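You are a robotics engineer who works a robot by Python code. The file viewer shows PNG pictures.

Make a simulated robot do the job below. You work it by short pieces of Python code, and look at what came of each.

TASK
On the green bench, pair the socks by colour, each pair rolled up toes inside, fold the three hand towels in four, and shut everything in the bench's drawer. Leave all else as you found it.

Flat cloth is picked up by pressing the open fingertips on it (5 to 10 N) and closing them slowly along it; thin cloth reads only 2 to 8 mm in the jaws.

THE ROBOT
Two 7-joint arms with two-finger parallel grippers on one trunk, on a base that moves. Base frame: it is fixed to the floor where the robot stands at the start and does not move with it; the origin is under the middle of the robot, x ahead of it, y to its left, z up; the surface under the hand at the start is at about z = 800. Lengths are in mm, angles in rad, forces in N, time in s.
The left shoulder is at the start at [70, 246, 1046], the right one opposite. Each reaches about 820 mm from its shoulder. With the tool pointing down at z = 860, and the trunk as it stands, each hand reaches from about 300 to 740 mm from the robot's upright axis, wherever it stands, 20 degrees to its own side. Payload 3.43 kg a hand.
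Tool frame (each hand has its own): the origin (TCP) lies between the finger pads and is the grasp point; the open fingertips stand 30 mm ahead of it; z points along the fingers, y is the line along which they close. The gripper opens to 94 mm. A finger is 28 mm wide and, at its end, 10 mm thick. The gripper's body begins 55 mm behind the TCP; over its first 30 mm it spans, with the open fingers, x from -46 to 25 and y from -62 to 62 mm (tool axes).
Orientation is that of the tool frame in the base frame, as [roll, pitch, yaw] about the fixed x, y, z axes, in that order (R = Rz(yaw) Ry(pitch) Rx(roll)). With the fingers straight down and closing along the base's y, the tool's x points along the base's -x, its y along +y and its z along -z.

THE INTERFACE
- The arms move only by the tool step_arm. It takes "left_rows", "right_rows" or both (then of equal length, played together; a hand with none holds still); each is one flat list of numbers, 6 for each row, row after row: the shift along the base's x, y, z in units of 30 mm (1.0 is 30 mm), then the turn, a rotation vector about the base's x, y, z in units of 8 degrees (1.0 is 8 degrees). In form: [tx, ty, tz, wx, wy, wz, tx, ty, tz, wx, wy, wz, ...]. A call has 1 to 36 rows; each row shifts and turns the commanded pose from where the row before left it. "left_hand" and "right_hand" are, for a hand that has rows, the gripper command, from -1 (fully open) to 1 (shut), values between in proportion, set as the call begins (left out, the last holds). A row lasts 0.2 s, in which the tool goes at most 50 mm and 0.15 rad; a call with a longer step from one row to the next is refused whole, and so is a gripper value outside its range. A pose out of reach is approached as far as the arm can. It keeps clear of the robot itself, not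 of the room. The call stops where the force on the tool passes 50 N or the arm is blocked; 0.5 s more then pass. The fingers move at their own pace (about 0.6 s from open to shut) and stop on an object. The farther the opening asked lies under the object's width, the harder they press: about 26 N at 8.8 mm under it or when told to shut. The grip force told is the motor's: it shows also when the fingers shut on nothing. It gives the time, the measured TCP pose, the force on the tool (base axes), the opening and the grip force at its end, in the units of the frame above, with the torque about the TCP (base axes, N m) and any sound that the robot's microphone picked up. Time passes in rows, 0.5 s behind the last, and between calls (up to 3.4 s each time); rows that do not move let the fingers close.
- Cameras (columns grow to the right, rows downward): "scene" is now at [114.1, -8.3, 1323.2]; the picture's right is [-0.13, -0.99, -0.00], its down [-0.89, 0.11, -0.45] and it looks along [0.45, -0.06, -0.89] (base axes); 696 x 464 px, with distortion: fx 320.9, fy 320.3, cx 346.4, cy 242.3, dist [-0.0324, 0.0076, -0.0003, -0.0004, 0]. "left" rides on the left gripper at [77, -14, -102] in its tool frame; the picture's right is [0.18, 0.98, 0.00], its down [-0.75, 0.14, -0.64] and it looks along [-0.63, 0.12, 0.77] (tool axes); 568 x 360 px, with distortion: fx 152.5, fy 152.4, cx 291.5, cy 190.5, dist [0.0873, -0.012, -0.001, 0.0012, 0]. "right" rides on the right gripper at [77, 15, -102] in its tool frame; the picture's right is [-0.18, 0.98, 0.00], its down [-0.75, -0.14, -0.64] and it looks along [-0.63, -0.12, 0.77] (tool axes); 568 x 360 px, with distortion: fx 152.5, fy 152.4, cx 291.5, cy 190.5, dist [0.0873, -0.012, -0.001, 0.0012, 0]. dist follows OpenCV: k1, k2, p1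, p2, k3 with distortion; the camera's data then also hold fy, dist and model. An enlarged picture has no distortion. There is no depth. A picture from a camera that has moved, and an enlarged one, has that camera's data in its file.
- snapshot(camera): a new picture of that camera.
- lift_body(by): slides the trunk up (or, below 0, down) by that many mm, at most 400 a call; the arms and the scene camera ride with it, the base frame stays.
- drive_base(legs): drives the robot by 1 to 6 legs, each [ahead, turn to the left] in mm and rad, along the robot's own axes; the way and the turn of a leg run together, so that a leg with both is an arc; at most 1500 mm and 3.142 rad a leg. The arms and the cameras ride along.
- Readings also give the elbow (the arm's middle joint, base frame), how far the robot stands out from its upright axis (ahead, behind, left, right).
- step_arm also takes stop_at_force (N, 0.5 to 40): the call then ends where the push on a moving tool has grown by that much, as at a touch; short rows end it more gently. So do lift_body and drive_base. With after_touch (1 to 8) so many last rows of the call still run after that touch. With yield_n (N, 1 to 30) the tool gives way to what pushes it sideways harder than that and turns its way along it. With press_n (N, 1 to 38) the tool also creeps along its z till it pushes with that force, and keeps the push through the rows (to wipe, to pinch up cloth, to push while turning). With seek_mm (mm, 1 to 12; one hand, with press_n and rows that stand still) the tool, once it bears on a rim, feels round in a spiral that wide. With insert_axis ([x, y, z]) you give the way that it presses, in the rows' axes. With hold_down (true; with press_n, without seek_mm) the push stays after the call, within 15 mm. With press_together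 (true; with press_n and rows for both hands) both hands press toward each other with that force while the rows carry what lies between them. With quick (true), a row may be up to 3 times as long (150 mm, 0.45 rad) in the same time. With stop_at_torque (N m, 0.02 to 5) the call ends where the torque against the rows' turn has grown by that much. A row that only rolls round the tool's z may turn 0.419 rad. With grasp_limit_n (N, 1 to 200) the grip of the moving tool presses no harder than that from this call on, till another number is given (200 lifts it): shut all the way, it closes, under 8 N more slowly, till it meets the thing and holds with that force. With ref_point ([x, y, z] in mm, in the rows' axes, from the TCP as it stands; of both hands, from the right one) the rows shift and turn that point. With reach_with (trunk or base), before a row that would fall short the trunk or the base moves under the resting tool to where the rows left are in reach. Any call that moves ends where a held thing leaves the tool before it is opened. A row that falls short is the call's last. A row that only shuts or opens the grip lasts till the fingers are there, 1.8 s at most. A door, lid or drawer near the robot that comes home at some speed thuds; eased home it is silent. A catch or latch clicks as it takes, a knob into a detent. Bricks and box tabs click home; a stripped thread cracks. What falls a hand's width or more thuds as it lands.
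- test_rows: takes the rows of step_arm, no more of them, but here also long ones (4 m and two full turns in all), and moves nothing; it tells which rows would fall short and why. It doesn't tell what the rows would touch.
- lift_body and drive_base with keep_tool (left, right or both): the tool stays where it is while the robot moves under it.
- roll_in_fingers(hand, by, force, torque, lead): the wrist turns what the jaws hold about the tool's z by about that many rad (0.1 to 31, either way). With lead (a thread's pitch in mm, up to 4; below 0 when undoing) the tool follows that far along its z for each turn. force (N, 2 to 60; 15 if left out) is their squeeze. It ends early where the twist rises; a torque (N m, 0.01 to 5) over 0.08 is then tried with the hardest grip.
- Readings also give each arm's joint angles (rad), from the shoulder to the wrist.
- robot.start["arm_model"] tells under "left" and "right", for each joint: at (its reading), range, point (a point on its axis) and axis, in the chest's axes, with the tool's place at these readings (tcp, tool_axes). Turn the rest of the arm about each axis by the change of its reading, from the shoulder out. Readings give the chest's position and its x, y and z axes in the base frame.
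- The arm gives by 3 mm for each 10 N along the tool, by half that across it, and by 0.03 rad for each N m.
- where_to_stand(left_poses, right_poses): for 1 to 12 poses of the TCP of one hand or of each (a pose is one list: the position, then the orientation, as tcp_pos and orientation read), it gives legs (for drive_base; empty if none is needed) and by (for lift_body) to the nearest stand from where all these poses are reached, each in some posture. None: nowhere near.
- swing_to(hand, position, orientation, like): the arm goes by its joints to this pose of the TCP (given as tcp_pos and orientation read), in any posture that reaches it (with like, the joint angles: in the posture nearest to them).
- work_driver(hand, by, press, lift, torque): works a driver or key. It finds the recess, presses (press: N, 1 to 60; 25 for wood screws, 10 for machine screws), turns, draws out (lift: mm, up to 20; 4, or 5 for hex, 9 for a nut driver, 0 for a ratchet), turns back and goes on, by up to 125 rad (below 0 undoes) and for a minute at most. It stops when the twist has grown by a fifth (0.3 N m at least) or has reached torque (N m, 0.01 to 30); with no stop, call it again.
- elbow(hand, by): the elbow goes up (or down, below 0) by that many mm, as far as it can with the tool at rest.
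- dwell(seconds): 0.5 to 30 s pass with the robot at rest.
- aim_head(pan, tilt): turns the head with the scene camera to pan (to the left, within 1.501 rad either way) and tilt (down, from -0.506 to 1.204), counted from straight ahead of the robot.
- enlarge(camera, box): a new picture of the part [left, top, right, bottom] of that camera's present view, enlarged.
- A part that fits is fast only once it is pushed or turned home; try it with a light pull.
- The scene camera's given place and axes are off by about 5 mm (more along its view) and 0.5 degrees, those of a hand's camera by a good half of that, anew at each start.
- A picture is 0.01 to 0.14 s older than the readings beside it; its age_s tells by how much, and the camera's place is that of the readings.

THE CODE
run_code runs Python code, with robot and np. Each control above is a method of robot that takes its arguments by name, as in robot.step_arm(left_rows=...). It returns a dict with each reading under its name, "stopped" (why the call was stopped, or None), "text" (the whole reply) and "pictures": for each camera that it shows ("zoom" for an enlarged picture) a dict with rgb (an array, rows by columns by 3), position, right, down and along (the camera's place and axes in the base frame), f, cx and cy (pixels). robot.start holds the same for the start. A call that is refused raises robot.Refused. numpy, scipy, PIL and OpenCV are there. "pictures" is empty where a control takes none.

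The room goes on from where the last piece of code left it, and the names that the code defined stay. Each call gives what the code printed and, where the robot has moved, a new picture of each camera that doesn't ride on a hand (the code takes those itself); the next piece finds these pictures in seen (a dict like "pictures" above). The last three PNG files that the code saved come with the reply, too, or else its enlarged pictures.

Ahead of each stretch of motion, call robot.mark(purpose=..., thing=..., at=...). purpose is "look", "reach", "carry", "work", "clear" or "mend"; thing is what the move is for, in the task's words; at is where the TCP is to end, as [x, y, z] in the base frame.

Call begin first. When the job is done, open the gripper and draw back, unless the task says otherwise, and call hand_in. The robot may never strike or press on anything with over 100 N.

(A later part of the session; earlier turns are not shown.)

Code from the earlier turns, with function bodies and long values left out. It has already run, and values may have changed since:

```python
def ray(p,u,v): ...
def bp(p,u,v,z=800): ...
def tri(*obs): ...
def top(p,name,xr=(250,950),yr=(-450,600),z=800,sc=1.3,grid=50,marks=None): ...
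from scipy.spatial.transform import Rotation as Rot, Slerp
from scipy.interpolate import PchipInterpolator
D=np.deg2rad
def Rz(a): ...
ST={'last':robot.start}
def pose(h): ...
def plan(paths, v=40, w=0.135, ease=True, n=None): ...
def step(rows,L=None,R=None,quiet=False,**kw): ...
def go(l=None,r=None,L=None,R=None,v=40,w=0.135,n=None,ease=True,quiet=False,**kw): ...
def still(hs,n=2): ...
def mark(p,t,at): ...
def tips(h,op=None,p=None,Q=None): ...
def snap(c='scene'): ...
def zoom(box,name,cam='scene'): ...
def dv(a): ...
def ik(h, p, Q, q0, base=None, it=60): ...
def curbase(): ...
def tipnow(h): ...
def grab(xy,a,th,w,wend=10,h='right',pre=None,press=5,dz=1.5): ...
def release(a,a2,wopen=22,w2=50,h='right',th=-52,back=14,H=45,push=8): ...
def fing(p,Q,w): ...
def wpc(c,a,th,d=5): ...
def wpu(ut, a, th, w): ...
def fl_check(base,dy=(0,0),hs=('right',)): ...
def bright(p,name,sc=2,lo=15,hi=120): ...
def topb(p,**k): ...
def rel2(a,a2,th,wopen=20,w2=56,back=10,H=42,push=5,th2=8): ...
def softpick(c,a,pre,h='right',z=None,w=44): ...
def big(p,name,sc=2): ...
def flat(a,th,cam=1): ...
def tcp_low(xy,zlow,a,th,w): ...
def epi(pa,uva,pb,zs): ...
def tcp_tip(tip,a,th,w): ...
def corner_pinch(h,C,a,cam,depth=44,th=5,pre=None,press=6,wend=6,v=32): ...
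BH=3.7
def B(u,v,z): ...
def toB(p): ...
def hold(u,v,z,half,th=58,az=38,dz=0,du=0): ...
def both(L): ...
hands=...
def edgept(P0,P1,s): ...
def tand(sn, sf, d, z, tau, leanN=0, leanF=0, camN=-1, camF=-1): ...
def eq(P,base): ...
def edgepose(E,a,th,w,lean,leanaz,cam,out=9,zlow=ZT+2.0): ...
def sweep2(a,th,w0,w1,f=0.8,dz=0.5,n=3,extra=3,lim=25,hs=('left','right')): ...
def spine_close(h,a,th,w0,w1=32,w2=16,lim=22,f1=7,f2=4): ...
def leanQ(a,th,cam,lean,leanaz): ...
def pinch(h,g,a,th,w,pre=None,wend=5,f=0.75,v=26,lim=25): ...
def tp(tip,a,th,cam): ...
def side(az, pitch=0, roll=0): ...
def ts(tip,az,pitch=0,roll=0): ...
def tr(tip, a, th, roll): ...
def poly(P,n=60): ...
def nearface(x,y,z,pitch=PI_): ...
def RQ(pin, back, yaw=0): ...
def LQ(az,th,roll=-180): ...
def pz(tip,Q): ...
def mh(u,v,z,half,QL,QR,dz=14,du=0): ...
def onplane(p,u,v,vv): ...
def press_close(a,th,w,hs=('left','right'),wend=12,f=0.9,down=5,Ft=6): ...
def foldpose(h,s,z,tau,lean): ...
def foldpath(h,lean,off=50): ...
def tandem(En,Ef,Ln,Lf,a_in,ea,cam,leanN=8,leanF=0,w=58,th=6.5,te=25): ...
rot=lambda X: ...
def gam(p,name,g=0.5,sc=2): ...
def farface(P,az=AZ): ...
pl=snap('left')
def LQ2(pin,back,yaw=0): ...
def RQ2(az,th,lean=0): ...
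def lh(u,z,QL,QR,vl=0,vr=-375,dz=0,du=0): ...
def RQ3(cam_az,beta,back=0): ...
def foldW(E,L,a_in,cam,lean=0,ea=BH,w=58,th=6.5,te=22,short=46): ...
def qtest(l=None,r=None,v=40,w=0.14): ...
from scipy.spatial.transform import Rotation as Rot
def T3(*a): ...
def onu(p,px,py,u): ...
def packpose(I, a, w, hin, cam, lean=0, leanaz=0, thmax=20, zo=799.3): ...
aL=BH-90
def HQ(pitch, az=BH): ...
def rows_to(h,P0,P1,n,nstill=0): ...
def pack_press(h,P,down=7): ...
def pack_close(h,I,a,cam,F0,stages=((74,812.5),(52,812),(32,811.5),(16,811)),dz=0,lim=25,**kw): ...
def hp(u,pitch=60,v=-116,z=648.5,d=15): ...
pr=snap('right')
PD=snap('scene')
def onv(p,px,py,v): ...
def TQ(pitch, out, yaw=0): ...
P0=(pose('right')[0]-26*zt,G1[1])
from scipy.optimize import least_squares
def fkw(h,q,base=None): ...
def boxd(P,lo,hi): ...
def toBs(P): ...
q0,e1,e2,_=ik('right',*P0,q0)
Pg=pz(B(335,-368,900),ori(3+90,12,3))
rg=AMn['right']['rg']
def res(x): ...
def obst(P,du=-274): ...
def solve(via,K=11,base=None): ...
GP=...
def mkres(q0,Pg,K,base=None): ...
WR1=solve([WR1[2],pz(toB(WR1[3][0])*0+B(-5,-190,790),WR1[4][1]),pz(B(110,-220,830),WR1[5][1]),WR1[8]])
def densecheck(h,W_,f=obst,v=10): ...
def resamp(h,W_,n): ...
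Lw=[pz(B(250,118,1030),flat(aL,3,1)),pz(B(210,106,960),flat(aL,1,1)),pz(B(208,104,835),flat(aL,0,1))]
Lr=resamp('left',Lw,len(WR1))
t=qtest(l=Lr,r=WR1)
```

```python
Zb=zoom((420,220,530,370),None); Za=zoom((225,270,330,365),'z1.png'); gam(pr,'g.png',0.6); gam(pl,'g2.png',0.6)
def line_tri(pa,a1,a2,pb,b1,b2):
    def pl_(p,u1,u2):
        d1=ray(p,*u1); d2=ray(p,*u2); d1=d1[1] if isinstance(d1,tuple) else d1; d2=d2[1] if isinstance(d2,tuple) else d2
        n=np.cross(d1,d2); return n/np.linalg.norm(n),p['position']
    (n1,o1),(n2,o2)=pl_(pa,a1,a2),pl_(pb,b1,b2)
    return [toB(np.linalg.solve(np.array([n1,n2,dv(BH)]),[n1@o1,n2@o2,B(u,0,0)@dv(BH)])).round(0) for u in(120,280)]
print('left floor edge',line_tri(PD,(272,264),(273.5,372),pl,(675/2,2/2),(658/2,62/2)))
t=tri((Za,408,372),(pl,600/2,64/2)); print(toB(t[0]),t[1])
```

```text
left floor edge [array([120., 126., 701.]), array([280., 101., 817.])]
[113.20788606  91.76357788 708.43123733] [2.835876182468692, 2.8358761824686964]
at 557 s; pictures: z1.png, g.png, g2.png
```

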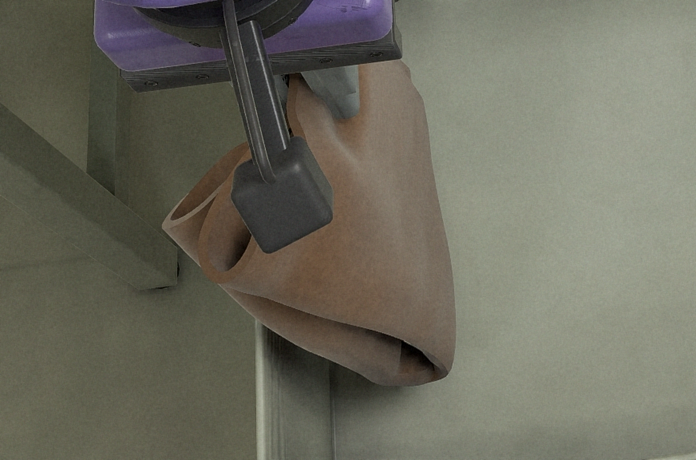

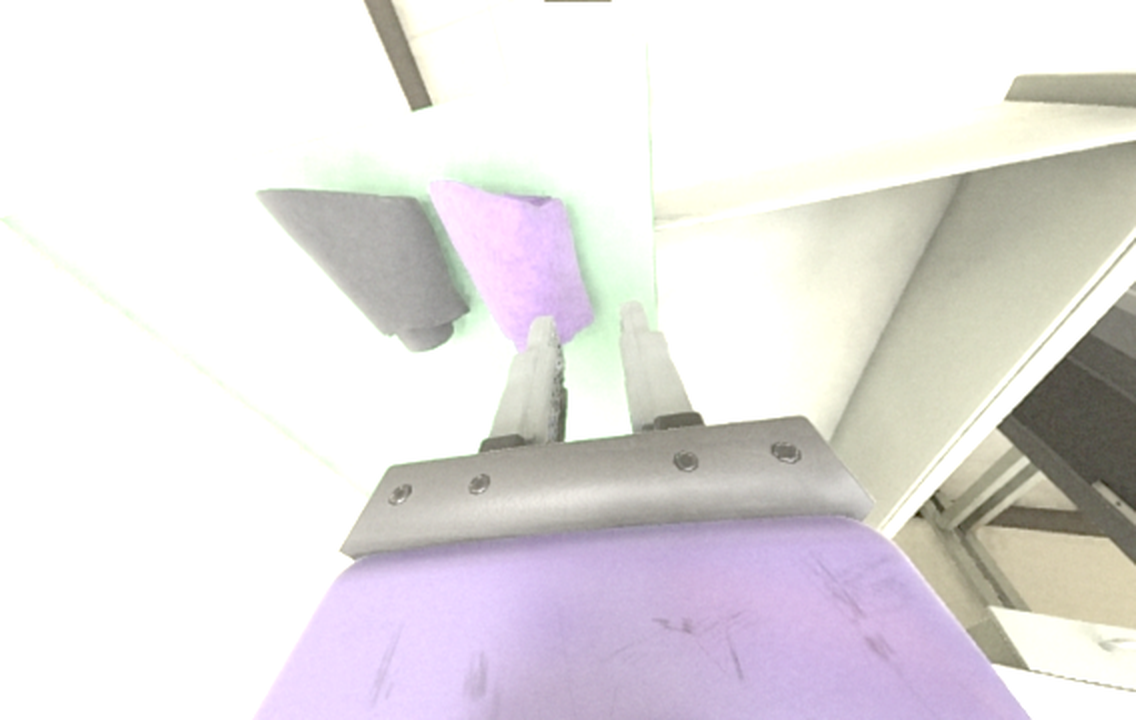

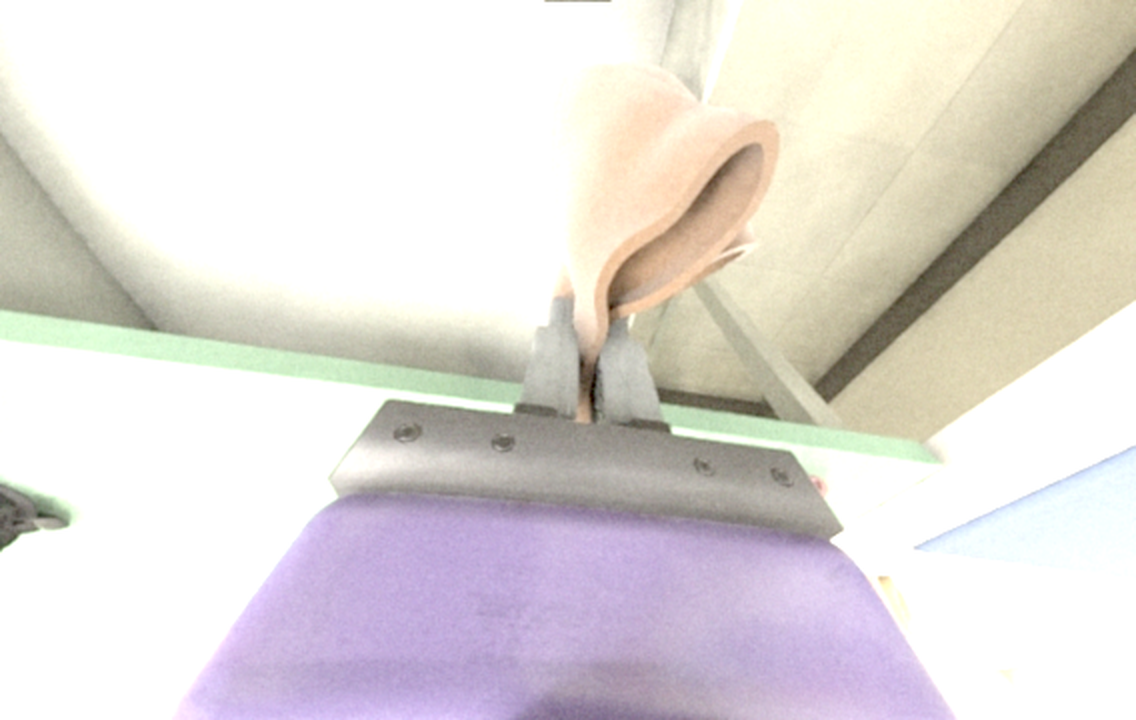

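```python
print('front inner top',[toB(bp(pr,x/2,y/2,z)).round(0) for z in (755,762) for x,y in[(1136,215),(870,520)]])
for u_ in(55,59): print(u_,[toB(onu(pr,x/2,y/2,u_)).round(0) for x,y in[(963,177),(900,297),(832,438)]])
for v_ in(-366,-371): print(v_,[toB(onv(pl,x/2,y/2,v_)).round(0) for x,y in[(3,128),(80,240),(156,328)]])
print('right rim',[toB(bp(pr,x/2,y/2,758)).round(0) for x,y in[(660,228),(900,187),(1130,141)]])
print(line_tri(Zb,(262,50),(359,375),pl,(3/2,128/2),(156/2,328/2)))
print(line_tri(Zb,(336,42),(444,364),pr,(660/2,228/2),(1130/2,141/2)))
```

```text
front inner top [array([  47., -327.,  755.]), array([ 55.,  40., 755.]), array([  53., -330.,  762.]), array([ 62.,  28., 762.])]
55 [array([  55., -326.,  625.]), array([  55., -213.,  624.]), array([ 55.,  32., 626.])]
59 [array([  59., -328.,  632.]), array([  59., -217.,  631.]), array([ 59.,  24., 633.])]
-366 [array([ 245., -366.,  620.]), array([ 329., -366.,  627.]), array([ 429., -366.,  624.])]
-371 [array([ 246., -371.,  616.]), array([ 332., -371.,  623.]), array([ 432., -371.,  621.])]
right rim [array([ 301., -369.,  758.]), array([ 161., -366.,  758.]), array([  74., -368.,  758.])]
[array([ 120., -369.,  615.]), array([ 280., -371.,  617.])]
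[array([ 120., -368.,  757.]), array([ 280., -370.,  761.])]
at 557 s; pictures: none, as the robot has not moved
```

```python
ZF=621
def layW(u,v0,zf,Lh=175,a=aL,cam=1,dvv=(-2,-28,-69,-119,-162,-184)):
    zs=[Lh+7,Lh-24,Lh-61,74,44,31]; tl=[-2,-6,-11,-16,-20,-20]
    return [pz(B(u,v0+d,zf+z),flat(a,t,cam)) for d,z,t in zip(dvv,zs,tl)]
Wy=layW(208,104,ZF)
def sweepW(u,v,zf,a=aL,cam=1):
    return [pz(B(u,v-28,zf+33),flat(a,-13,cam)),pz(B(u,v-60,zf+36),flat(a,-5,cam)),pz(B(u,v-66,zf+75),flat(a,0,cam))]
t=qtest(l=Wy+sweepW(208,-80,ZF)); print(t)
if t.startswith('every'):
    mark('carry','brown towel',Wy[-1][0])
    r=go(l=Wy,v=16)
    p=snap('scene'); big(p,'s.png',2); hands()
```

```text
every row is in reach
t=561.6 stop=None
 l p=[213.4, -63.7, 680.9] o=[2.794, 0.0, -3.073] F=[-1.6, 3.3, -0.8] op=12.9 g=22.2 q=[1.154, -0.368, 0.948, 1.005, -1.227, -1.588, 2.018]
  > left joints allow a turn about the tool's z of: [5.061, 0.0]
at 562 s; pictures: scene, s.png, h.png
```

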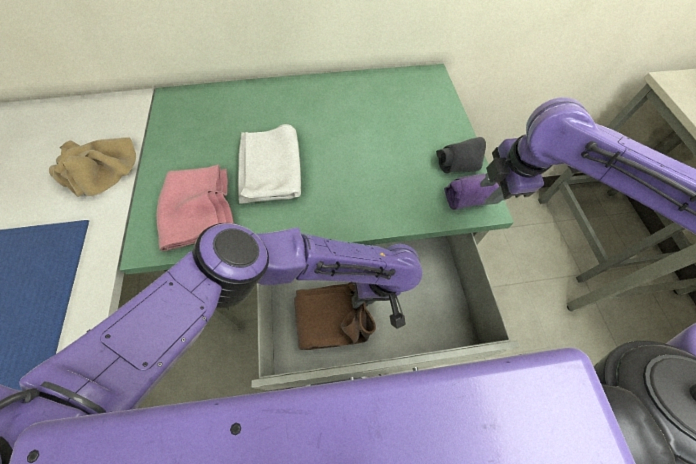

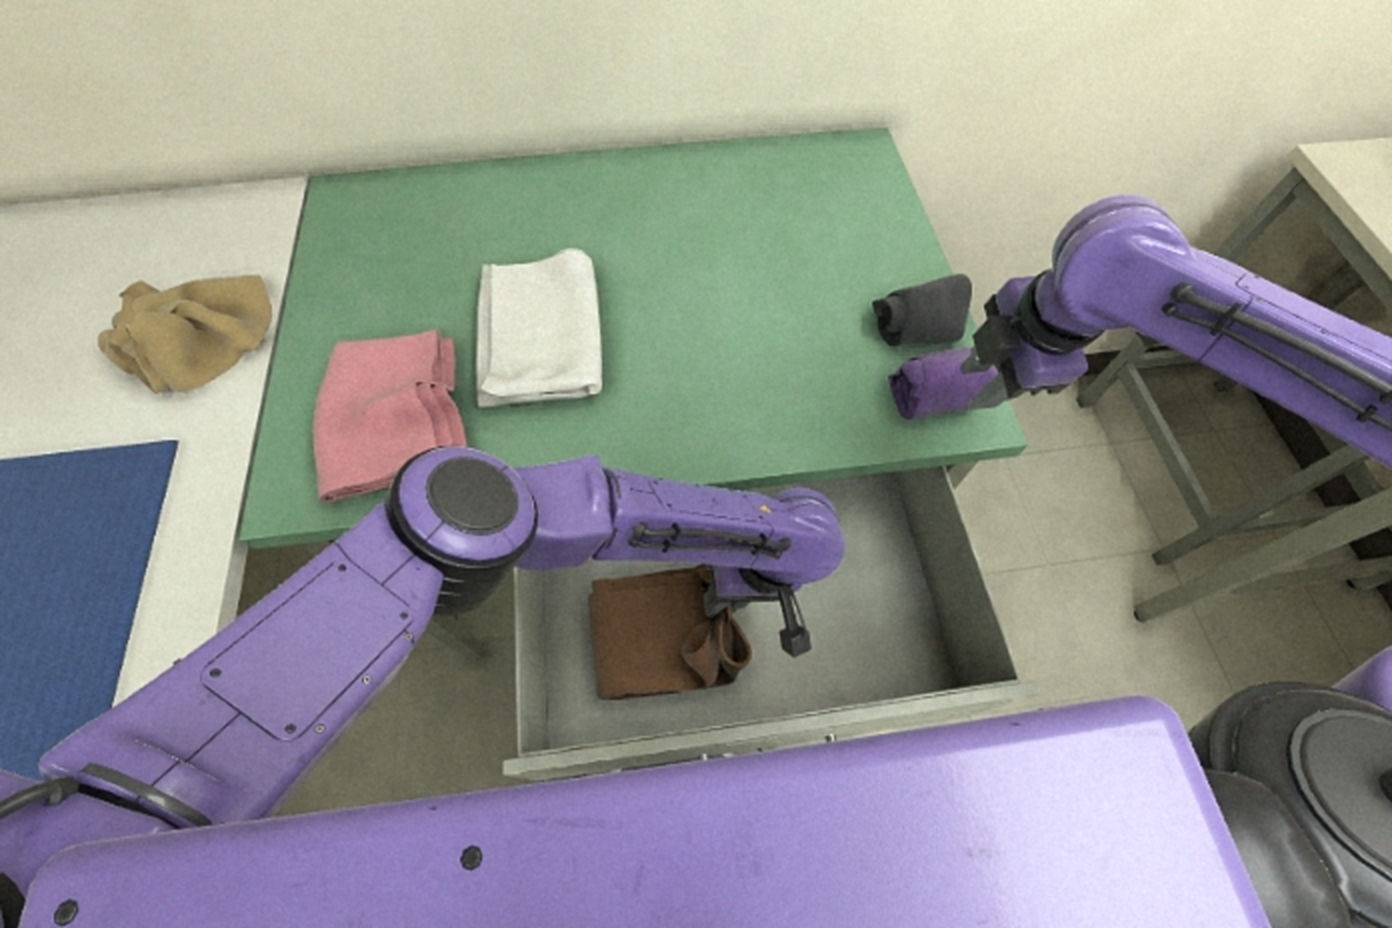

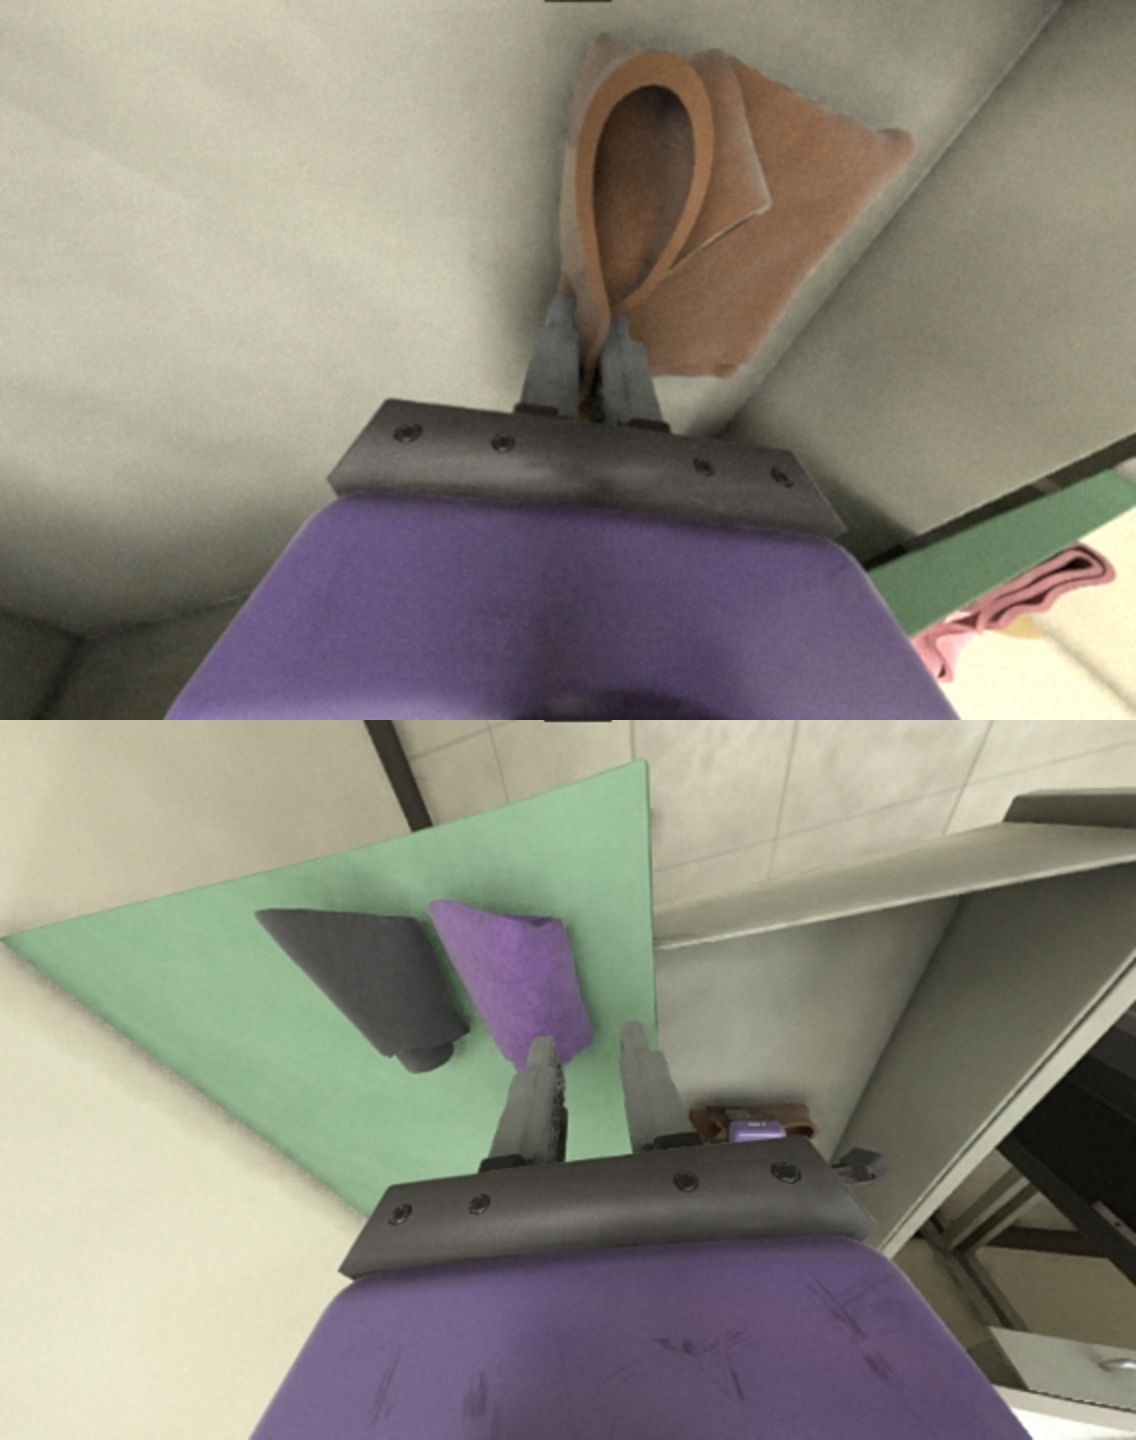

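```python
Za=zoom((280,265,400,365),'z1.png'); print(toB(tipnow('left')),tips('left')[:,2].min())
for uv in[(592,582),(598,698),(735,684),(683,654),(750,655)]: print(uv,toB(bp(p,uv[0]/2,uv[1]/2,640)).round(0))
t=tri((p,598/2,698/2),(pl,915/2,138/2)); print(toB(t[0]),t[1])
t=tri((p,592/2,582/2),(pl,732/2,377/2)); print(toB(t[0]),t[1])
t=tri((p,683/2,654/2),(pl,770/2,205/2)); print(toB(t[0]),t[1])
print([toB(onv(pl,x/2,y/2,143)).round(0) for x,y in[(1060,5),(900,180),(735,425)]])
```

```text
[207.96453065 -80.09234227 652.69413608] 647.0906834163075
(592, 582) [266.  74. 640.]
(598, 698) [120.  77. 640.]
(735, 684) [113. -88. 640.]
(683, 654) [158. -31. 640.]
(750, 655) [ 145. -112.  640.]
[117.99840903  76.54949493 639.250759  ] [1.9169454149744547, 1.91694541497452]
[269.33191814  74.15359119 632.89305594] [0.9160893211779984, 0.9160893211780329]
[146.91019479 -29.98254758 675.55293592] [3.2031541694293266, 3.2031541694293693]
[array([ 62., 143., 618.]), array([131., 143., 607.]), array([356., 143., 623.])]
at 562 s; pictures: z1.png
```

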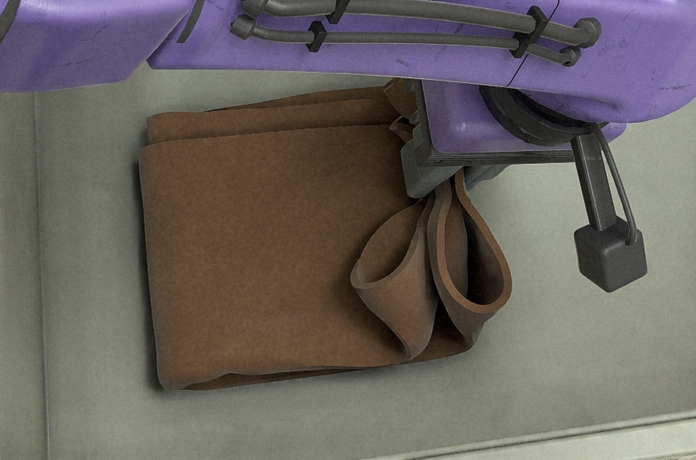

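```python
Ws=[pz(B(200,-104,ZF+32),flat(aL,-13,1)),pz(B(182,-142,ZF+32),flat(aL,-3,1)),pz(B(178,-156,ZF+45),flat(aL,3,1)),pz(B(185,-150,ZF+95),flat(aL,4,1))]
t=qtest(l=Ws); print(t)
if t.startswith('every'):
    mark('clear','brown towel',Ws[-1][0])
    step(still(('left',),2),L=32,quiet=True)
    r=go(l=Ws,v=12)
    Za=zoom((280,265,400,365),'z1.png'); hands()
```

```text
every row is in reach
t=565.5 stop=None
 l p=[193.6, -122.8, 745.5] o=[-3.077, 0.002, -3.079] F=[-1.1, 3.2, -4.0] op=31.9 g=0.0 q=[1.253, -0.171, 1.147, 1.419, -1.494, -1.311, 2.091]
  > left joints allow a turn about the tool's z of: [5.061, -0.873]
at 565 s; pictures: scene, z1.png, h.png
```

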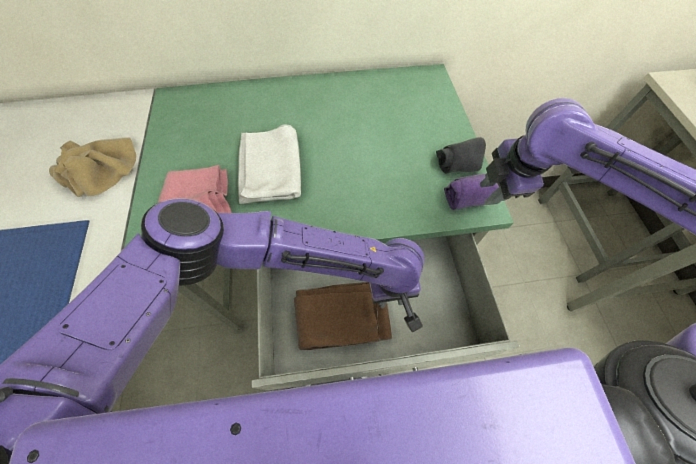

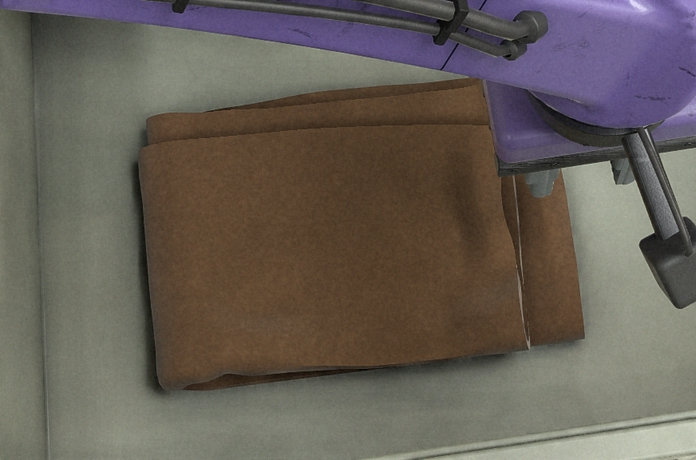

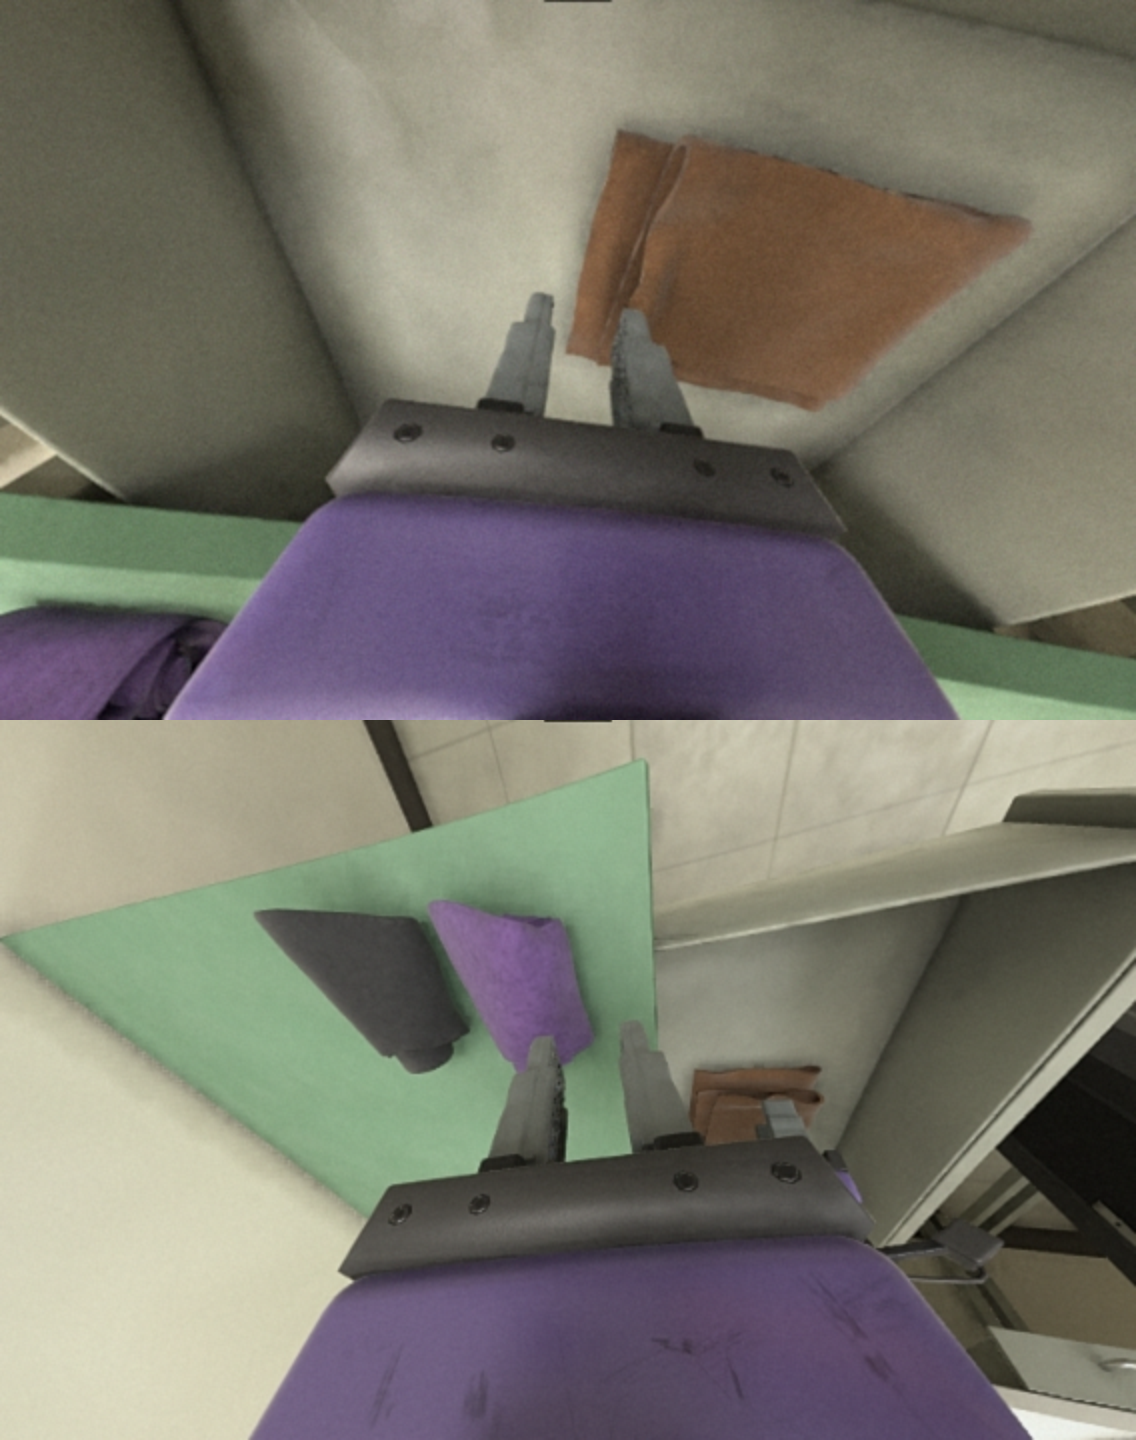

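```python
Zl=zoom((270,50,430,215),'z2.png','left'); Zr=zoom((335,160,425,220),'z3.png','right')
for nm,uv,z in[('bottom near',(584,337),628),('top near',(530,348),642),('spine near',(160,388),635),('spine far',(147,115),635),('top edge mid',(503,230),642),('L2 edge mid',(520,230),636)]:
    print(nm,toB(bp(Za,*uv,z)).round(0))
top(pl,'t1.png',xr=(80,320),yr=(-180,140),z=632,sc=3,grid=20)
```

```text
bottom near [ 116. -150.  628.]
top near [ 112. -118.  642.]
spine near [120.  78. 635.]
spine far [270.  74. 635.]
top edge mid [ 176. -115.  642.]
L2 edge mid [ 176. -125.  636.]
at 565 s; pictures: z2.png, z3.png, t1.png
```

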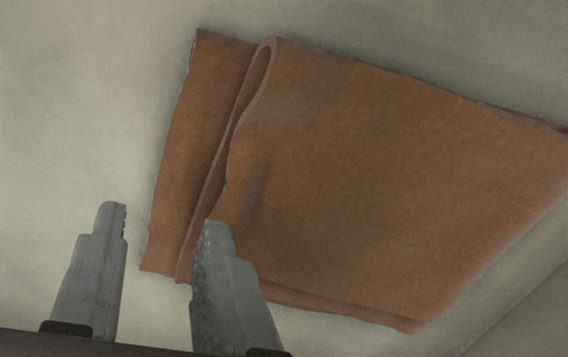

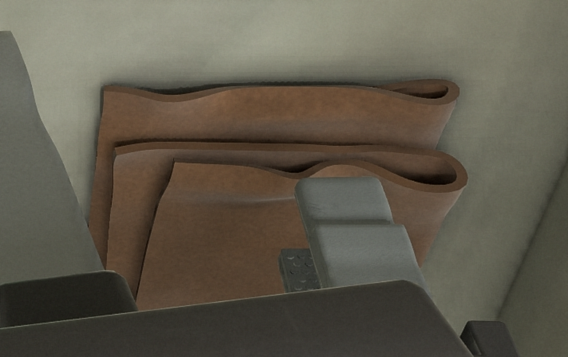

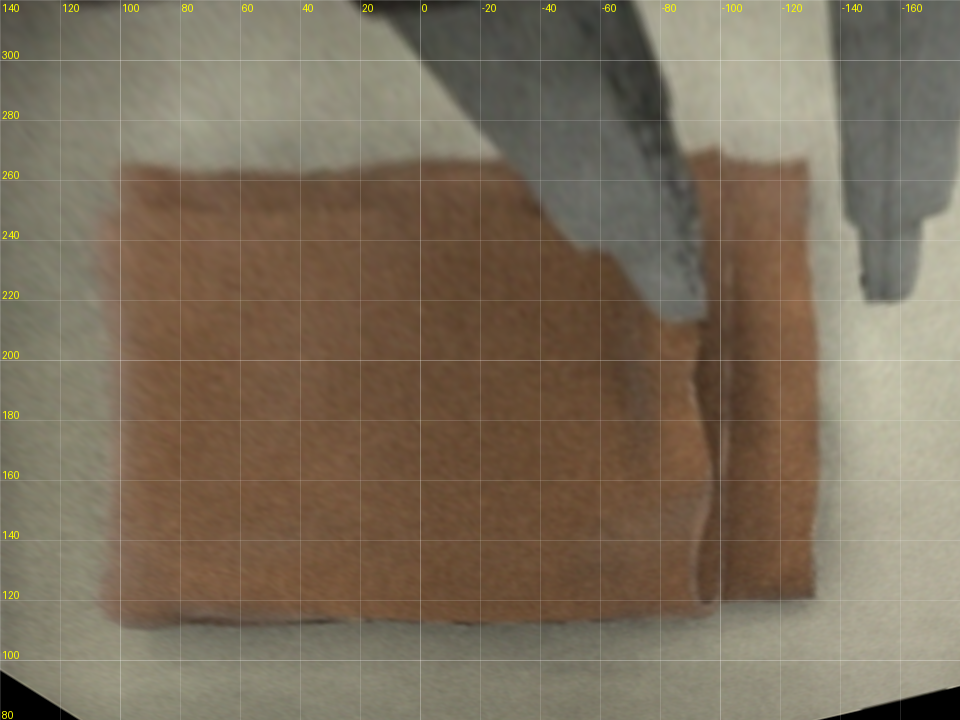

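```python
Zw=zoom((225,115,315,215),'z1.png'); Zp=zoom((145,110,315,260),None); top(Zp,'t1.png',xr=(300,700),yr=(40,430),z=812,sc=2.4,grid=20)
```

```text
at 565 s; pictures: z1.png, t1.png
```

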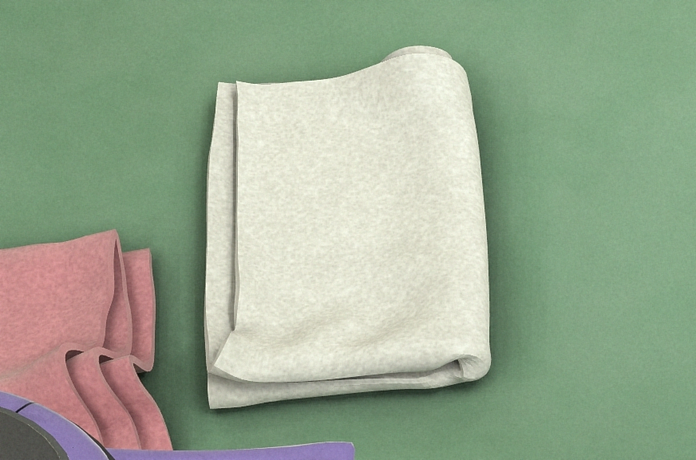

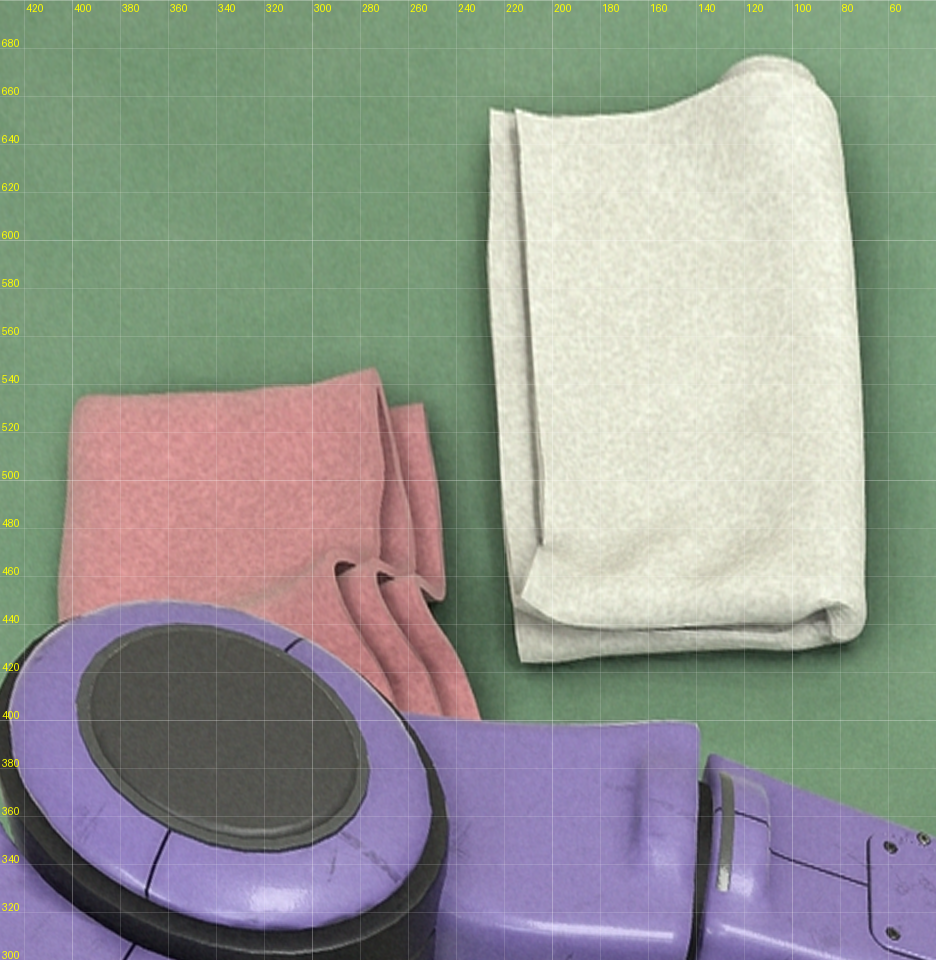

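```python
Iw=B(438+53,100,0); aW=BH
gw=packpose(Iw,aW,62,812.5,-1)
aR=BH+90; Ib2=B(191,-82,0)
gb2=packpose(Ib2,aR,78,ZF+12.2,-1,zo=ZF-1)
def obst2(P,du=-274):
    Pb=toBs(P)
    return np.min([boxd(Pb,[309+du,-388,608],[333+du,162,768]),boxd(Pb,[333+du,-373,612],[305,-367,761]),boxd(Pb,[333+du,142,612],[305,148,761]),boxd(Pb,[305,-461,770],[905,430,801])],axis=0)
Lw=[pz(B(195,-110,800),Rz(-12)@flat(aL,4,1)),pz(B(270,-10,870),Rz(-45)@flat(aL,4,1)),pz(B(400,80,880),Rz(10)@gw[1]),(gw[0]+[-3,0,42],gw[1]),(gw[0]+[0,0,9],gw[1])]
Rw=[pz(B(315,-362,897),Rz(-12)@pose('right')[1]),pz(B(255,-320,870),Rz(-48)@flat(BH,6,1)),pz(B(200,-210,780),Rz(8)@gb2[1]),(gb2[0]+[0,-5,60],gb2[1]),(gb2[0]+[0,0,16],gb2[1])]
t=qtest(l=Lw,r=Rw); print(t); print(densecheck('left',Lw,obst2,20)); print(densecheck('right',Rw,obst2,20))
```

```text
every row is in reach
[73 76 83 91 90 86 81 78 74 72 69 68 67 67 67 67 68 70 71 73 74 74 75 74
 75 75 75 75 74 74 69 59 47 32 10]
[92 92 92 91 91 91 91 91 90 88 87 85 84 81 78 76 74 72 70 68 67 67 67 68
 70 73 77 82 77 72 67 64 63 65 58 45 36 35]
at 565 s; pictures: scene
```

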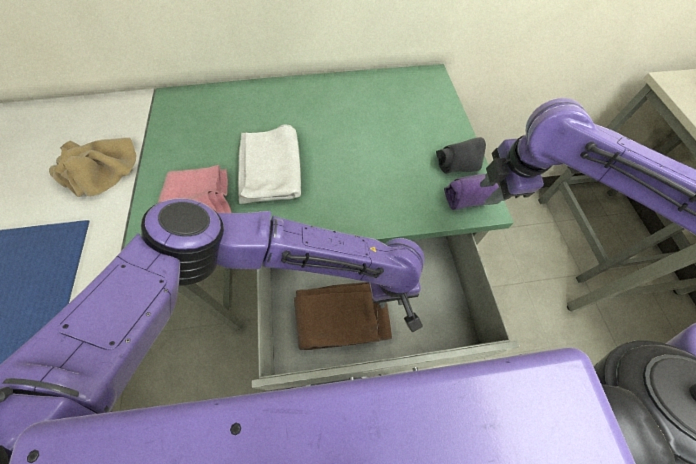

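```python
mark('reach','white towel',gw[0])
r=go(l=Lw,r=Rw,L=62,R=78,v=34)
p=snap('scene'); big(p,'s.png',2); hands()
```

```text
t=569.8 stop=None
 l p=[448.1, 142.7, 844.8] o=[2.958, -0.002, 1.637] F=[-0.2, 0.1, 0.8] op=61.9 g=0.0 q=[1.346, 0.454, 1.496, 1.365, -1.459, -1.496, -0.15]
 r p=[198.4, -99.3, 673.0] o=[2.984, 0.002, -3.072] F=[0.7, 5.4, 3.3] op=77.7 g=0.0 q=[0.813, 0.817, 1.431, 1.913, -1.979, -1.178, 1.593]
  > left joints allow a turn about the tool's z of: [2.793, -3.142] | right joints allow a turn about the tool's z of: [1.571, -6.109]
at 570 s; pictures: scene, s.png, h.png
```

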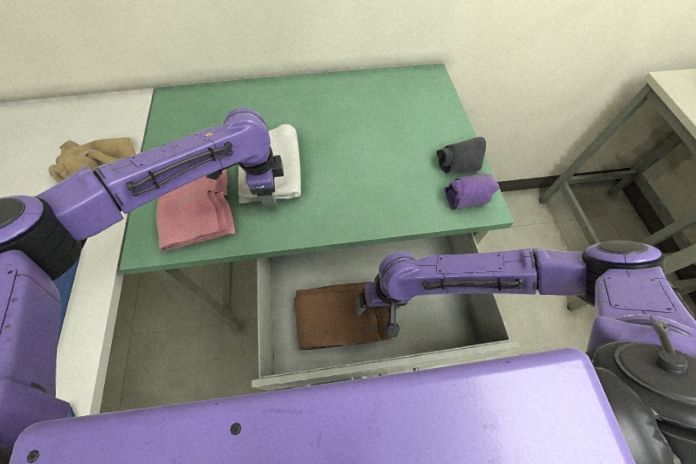

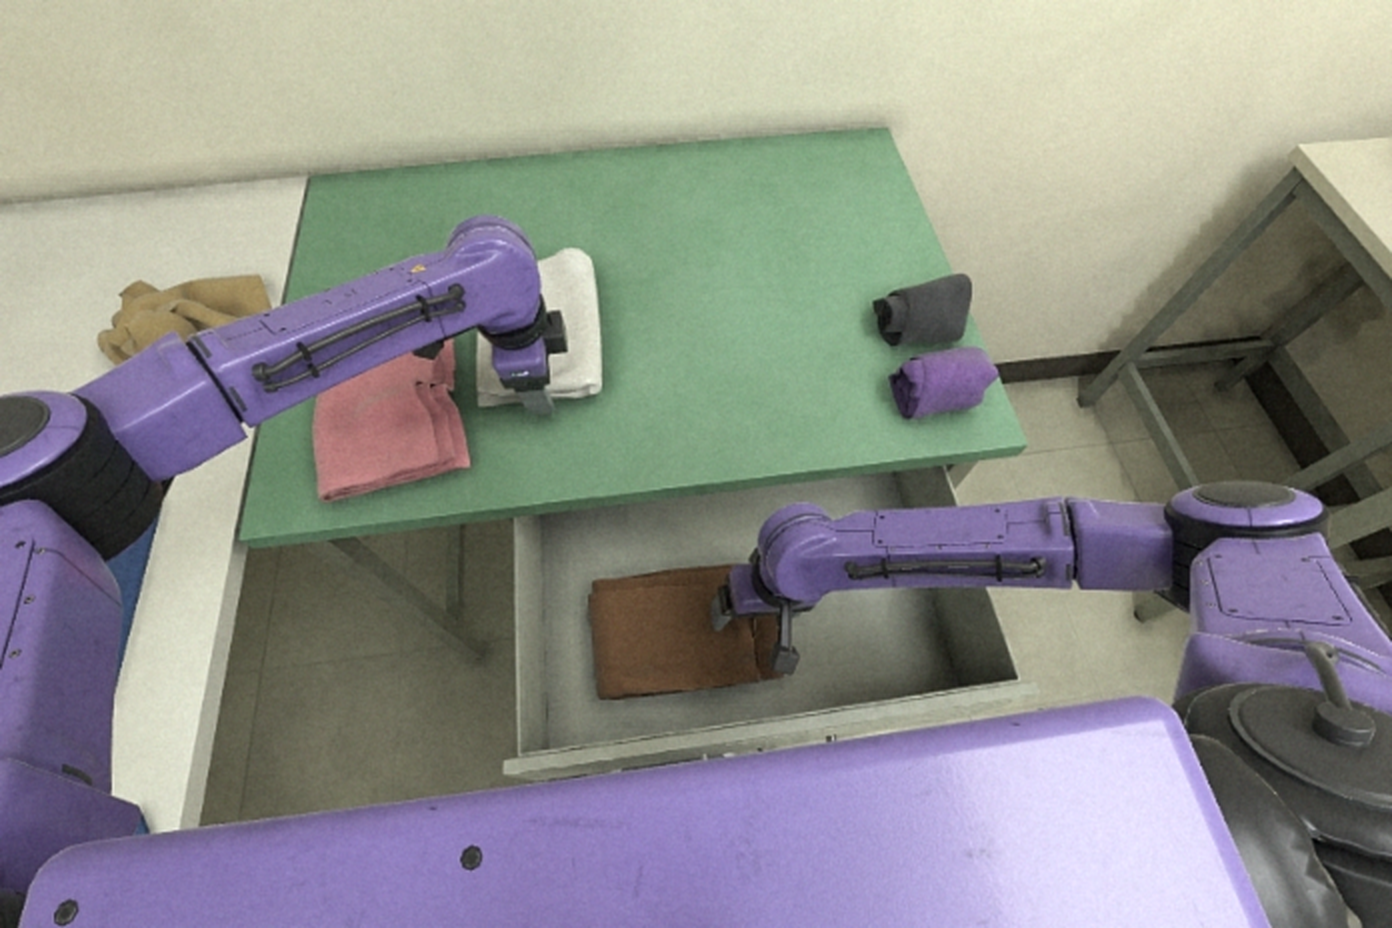

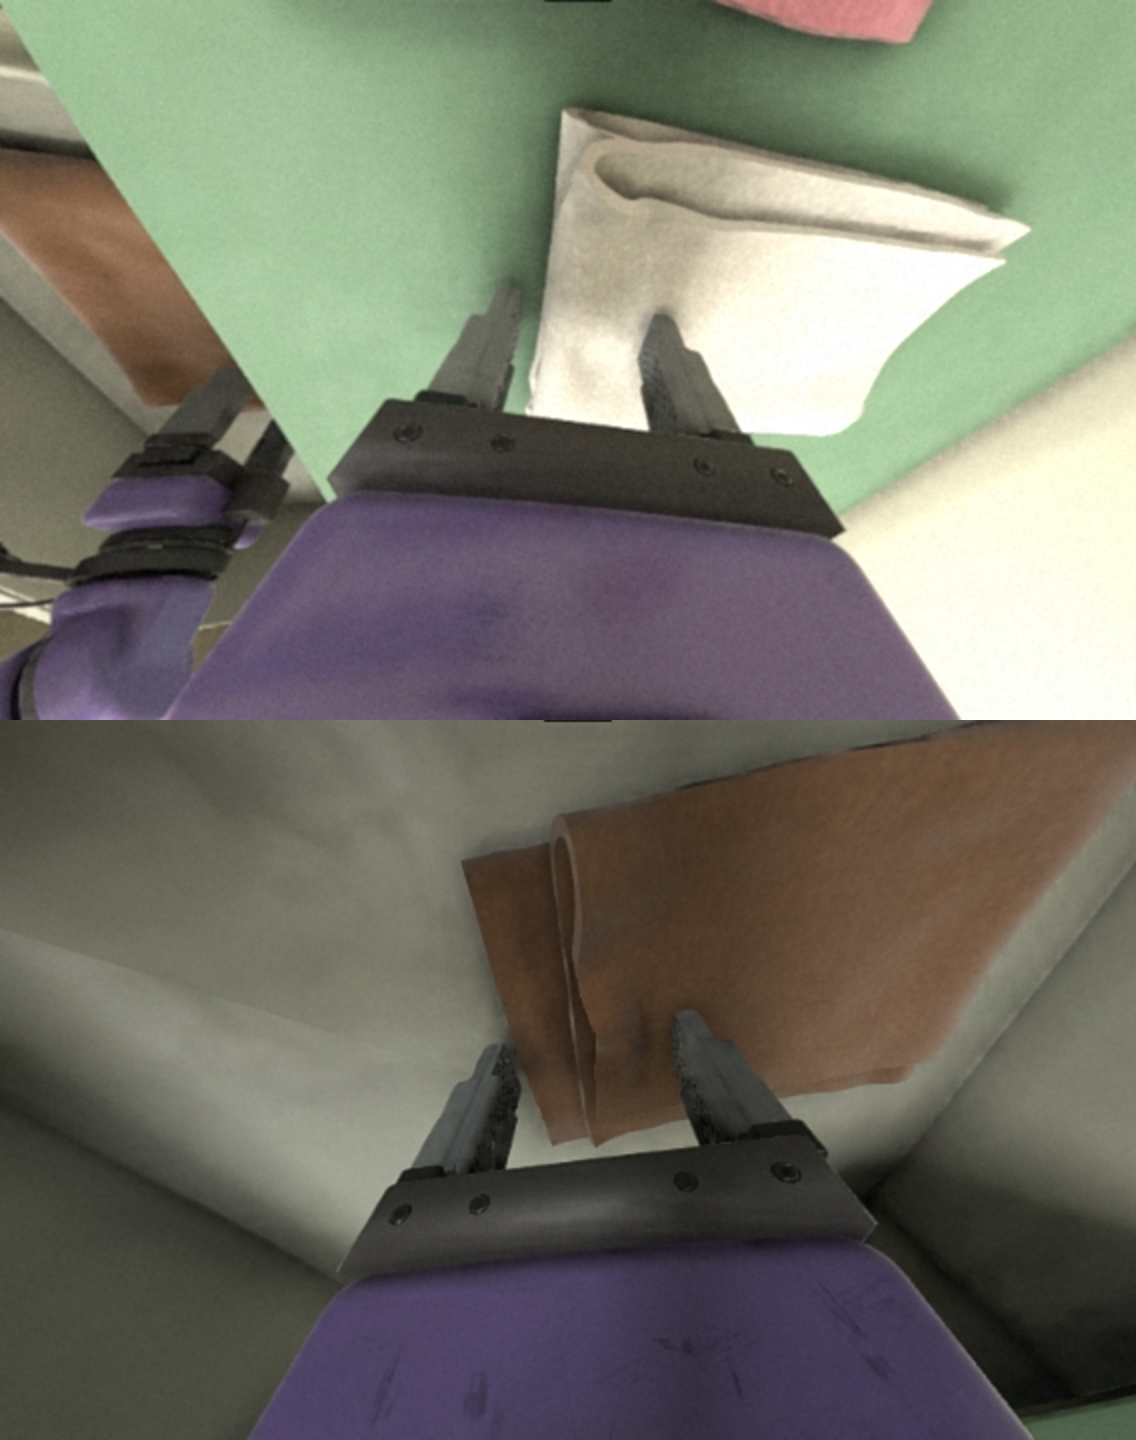

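```python
print('brown edge',[toB(bp(pr,x/2,(y-720)/2,628)).round(0) for x,y in[(463,861),(500,1000),(520,1060),(553,1143)]])
print('tips R',np.round([toB(t) for t in tips('right')[[0,1,4,5]]],0).tolist())
print('white edge',[toB(bp(pl,x/2,y/2,806)).round(0) for x,y in[(562,112),(551,240),(541,310),(529,380)]])
print('tips L',np.round([toB(t) for t in tips('left')[[0,1,4,5]]],0).tolist())
print('floor',[toB(onv(pr,x/2,(y-720)/2,-368)).round(0) for x,y in[(5,1105),(335,1278)]],[toB(onv(pr,x/2,(y-720)/2,143)).round(0) for x,y in[(1130,865),(880,1185)]])
print('back',toB(bp(pr,875/2,(1192-720)/2,621)))
```

```text
brown edge [array([ 115., -148.,  628.]), array([ 163., -153.,  628.]), array([ 196., -154.,  628.]), array([ 265., -153.,  628.])]
tips R [[205.0, -158.0, 637.0], [177.0, -159.0, 637.0], [205.0, -82.0, 649.0], [177.0, -82.0, 649.0]]
white edge [array([442., 176., 806.]), array([442., 137., 806.]), array([441., 105., 806.]), array([439.,  60., 806.])]
tips L [[431.0, 87.0, 810.0], [431.0, 115.0, 810.0], [491.0, 87.0, 821.0], [491.0, 115.0, 821.0]]
floor [array([ 166., -368.,  622.]), array([ 367., -368.,  621.])] [array([180., 143., 622.]), array([437., 143., 620.])]
back [447.85327926 142.12767623 621.        ]
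at 570 s; pictures: none, as the robot has not moved
```

```python
mark('mend','brown towel',gb2[0])
F0={h:np.array(ST['last'][h+'_ft_force']) for h in('left','right')}
rwL=np.zeros((3,6)); rwL[:2,2]=-9/2/30
rwR=np.zeros((3,6)); rwR[:2,:3]=(np.array([0,0,-15.])-2*dv(aR))/2/30
r=step({'left':rwL,'right':rwR},quiet=True)
for h in F0: T=tips(h); print(h,T[:4,2].min().round(1),T[4:,2].min().round(1),(np.array(r[h+'_ft_force'])-F0[h]).round(1))
```

```text
left 800.6 813.9 [ 0.5 -0.9  1.8]
right 621.2 635.1 [-0.5  0.5  1.7]
at 571 s; pictures: scene
```

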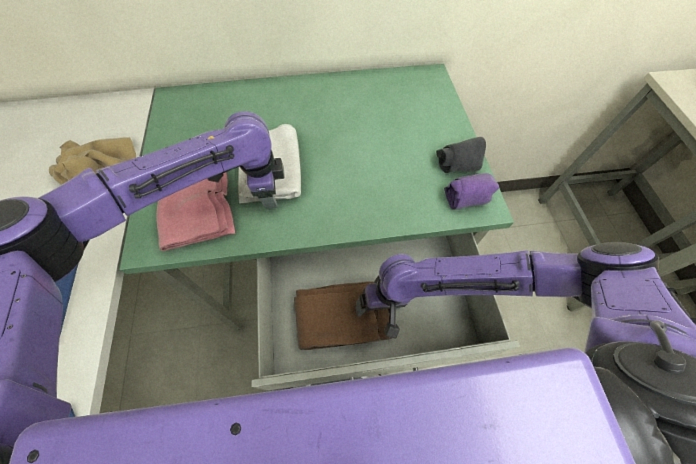

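```python
Ib2=B(191,-84,0)
stL=[(62,812.5),(46,810.5),(30,810),(16,809.5)]; stR=[(78,ZF+13.2),(54,ZF+11.0),(32,ZF+10.6),(16,ZF+10.2)]
PL_=[packpose(Iw,aW,w_,h_,-1,zo=799.3 if i==0 else 797.8+1.5*0) for i,(w_,h_) in enumerate(stL)]
PR_=[packpose(Ib2,aR,w_,h_,-1,zo=ZF if i==0 else ZF-1.8) for i,(w_,h_) in enumerate(stR)]
for i in(1,2,3):
    last=i==3
    r=step({'left':rows_to('left',PL_[i-1],PL_[i],2,2*last),'right':rows_to('right',PR_[i-1],PR_[i],2,2*last)},L=0 if last else stL[i][0],R=0 if last else stR[i][0],grasp_limit_n=25,quiet=not last)
    for h in F0: T=tips(h); print(h,r[h+'_opening'],T[:4,2].min().round(1),T[4:,2].min().round(1),(np.array(r[h+'_ft_force'])-F0[h]).round(1))
hands(); Zw=zoom((225,115,315,215),'z1.png')
```

```text
left 45.8 800.2 812.6 [-3.8 -0.9  4.3]
right 53.9 620.3 633.5 [ 0.  -1.3  2.9]
left 28.6 799.9 811.6 [-3.7  0.   4.6]
right 32.0 621.0 633.5 [ 0.4 -0.3  3.2]
t=573.9 stop=None
 l p=[463.0, 142.9, 838.3] o=[2.796, 0.0, 1.634] F=[-6.6, 0.0, 7.9] op=15.1 g=24.7 q=[1.316, 0.471, 1.484, 1.405, -1.688, -1.365, -0.112]
 r p=[196.5, -76.7, 658.8] o=[2.789, 0.009, -3.074] F=[-0.5, 4.0, 8.1] op=16.2 g=25.9 q=[0.752, 0.817, 1.454, 1.84, -1.993, -0.894, 1.396]
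  > left joints allow a turn about the tool's z of: [2.793, -3.142] | right joints allow a turn about the tool's z of: [1.745, -5.76]
left 15.1 804.1 812.6 [-6.4 -0.1  7.1]
right 16.2 624.3 633.3 [-1.2 -1.4  4.8]
at 574 s; pictures: scene, h.png, z1.png
```

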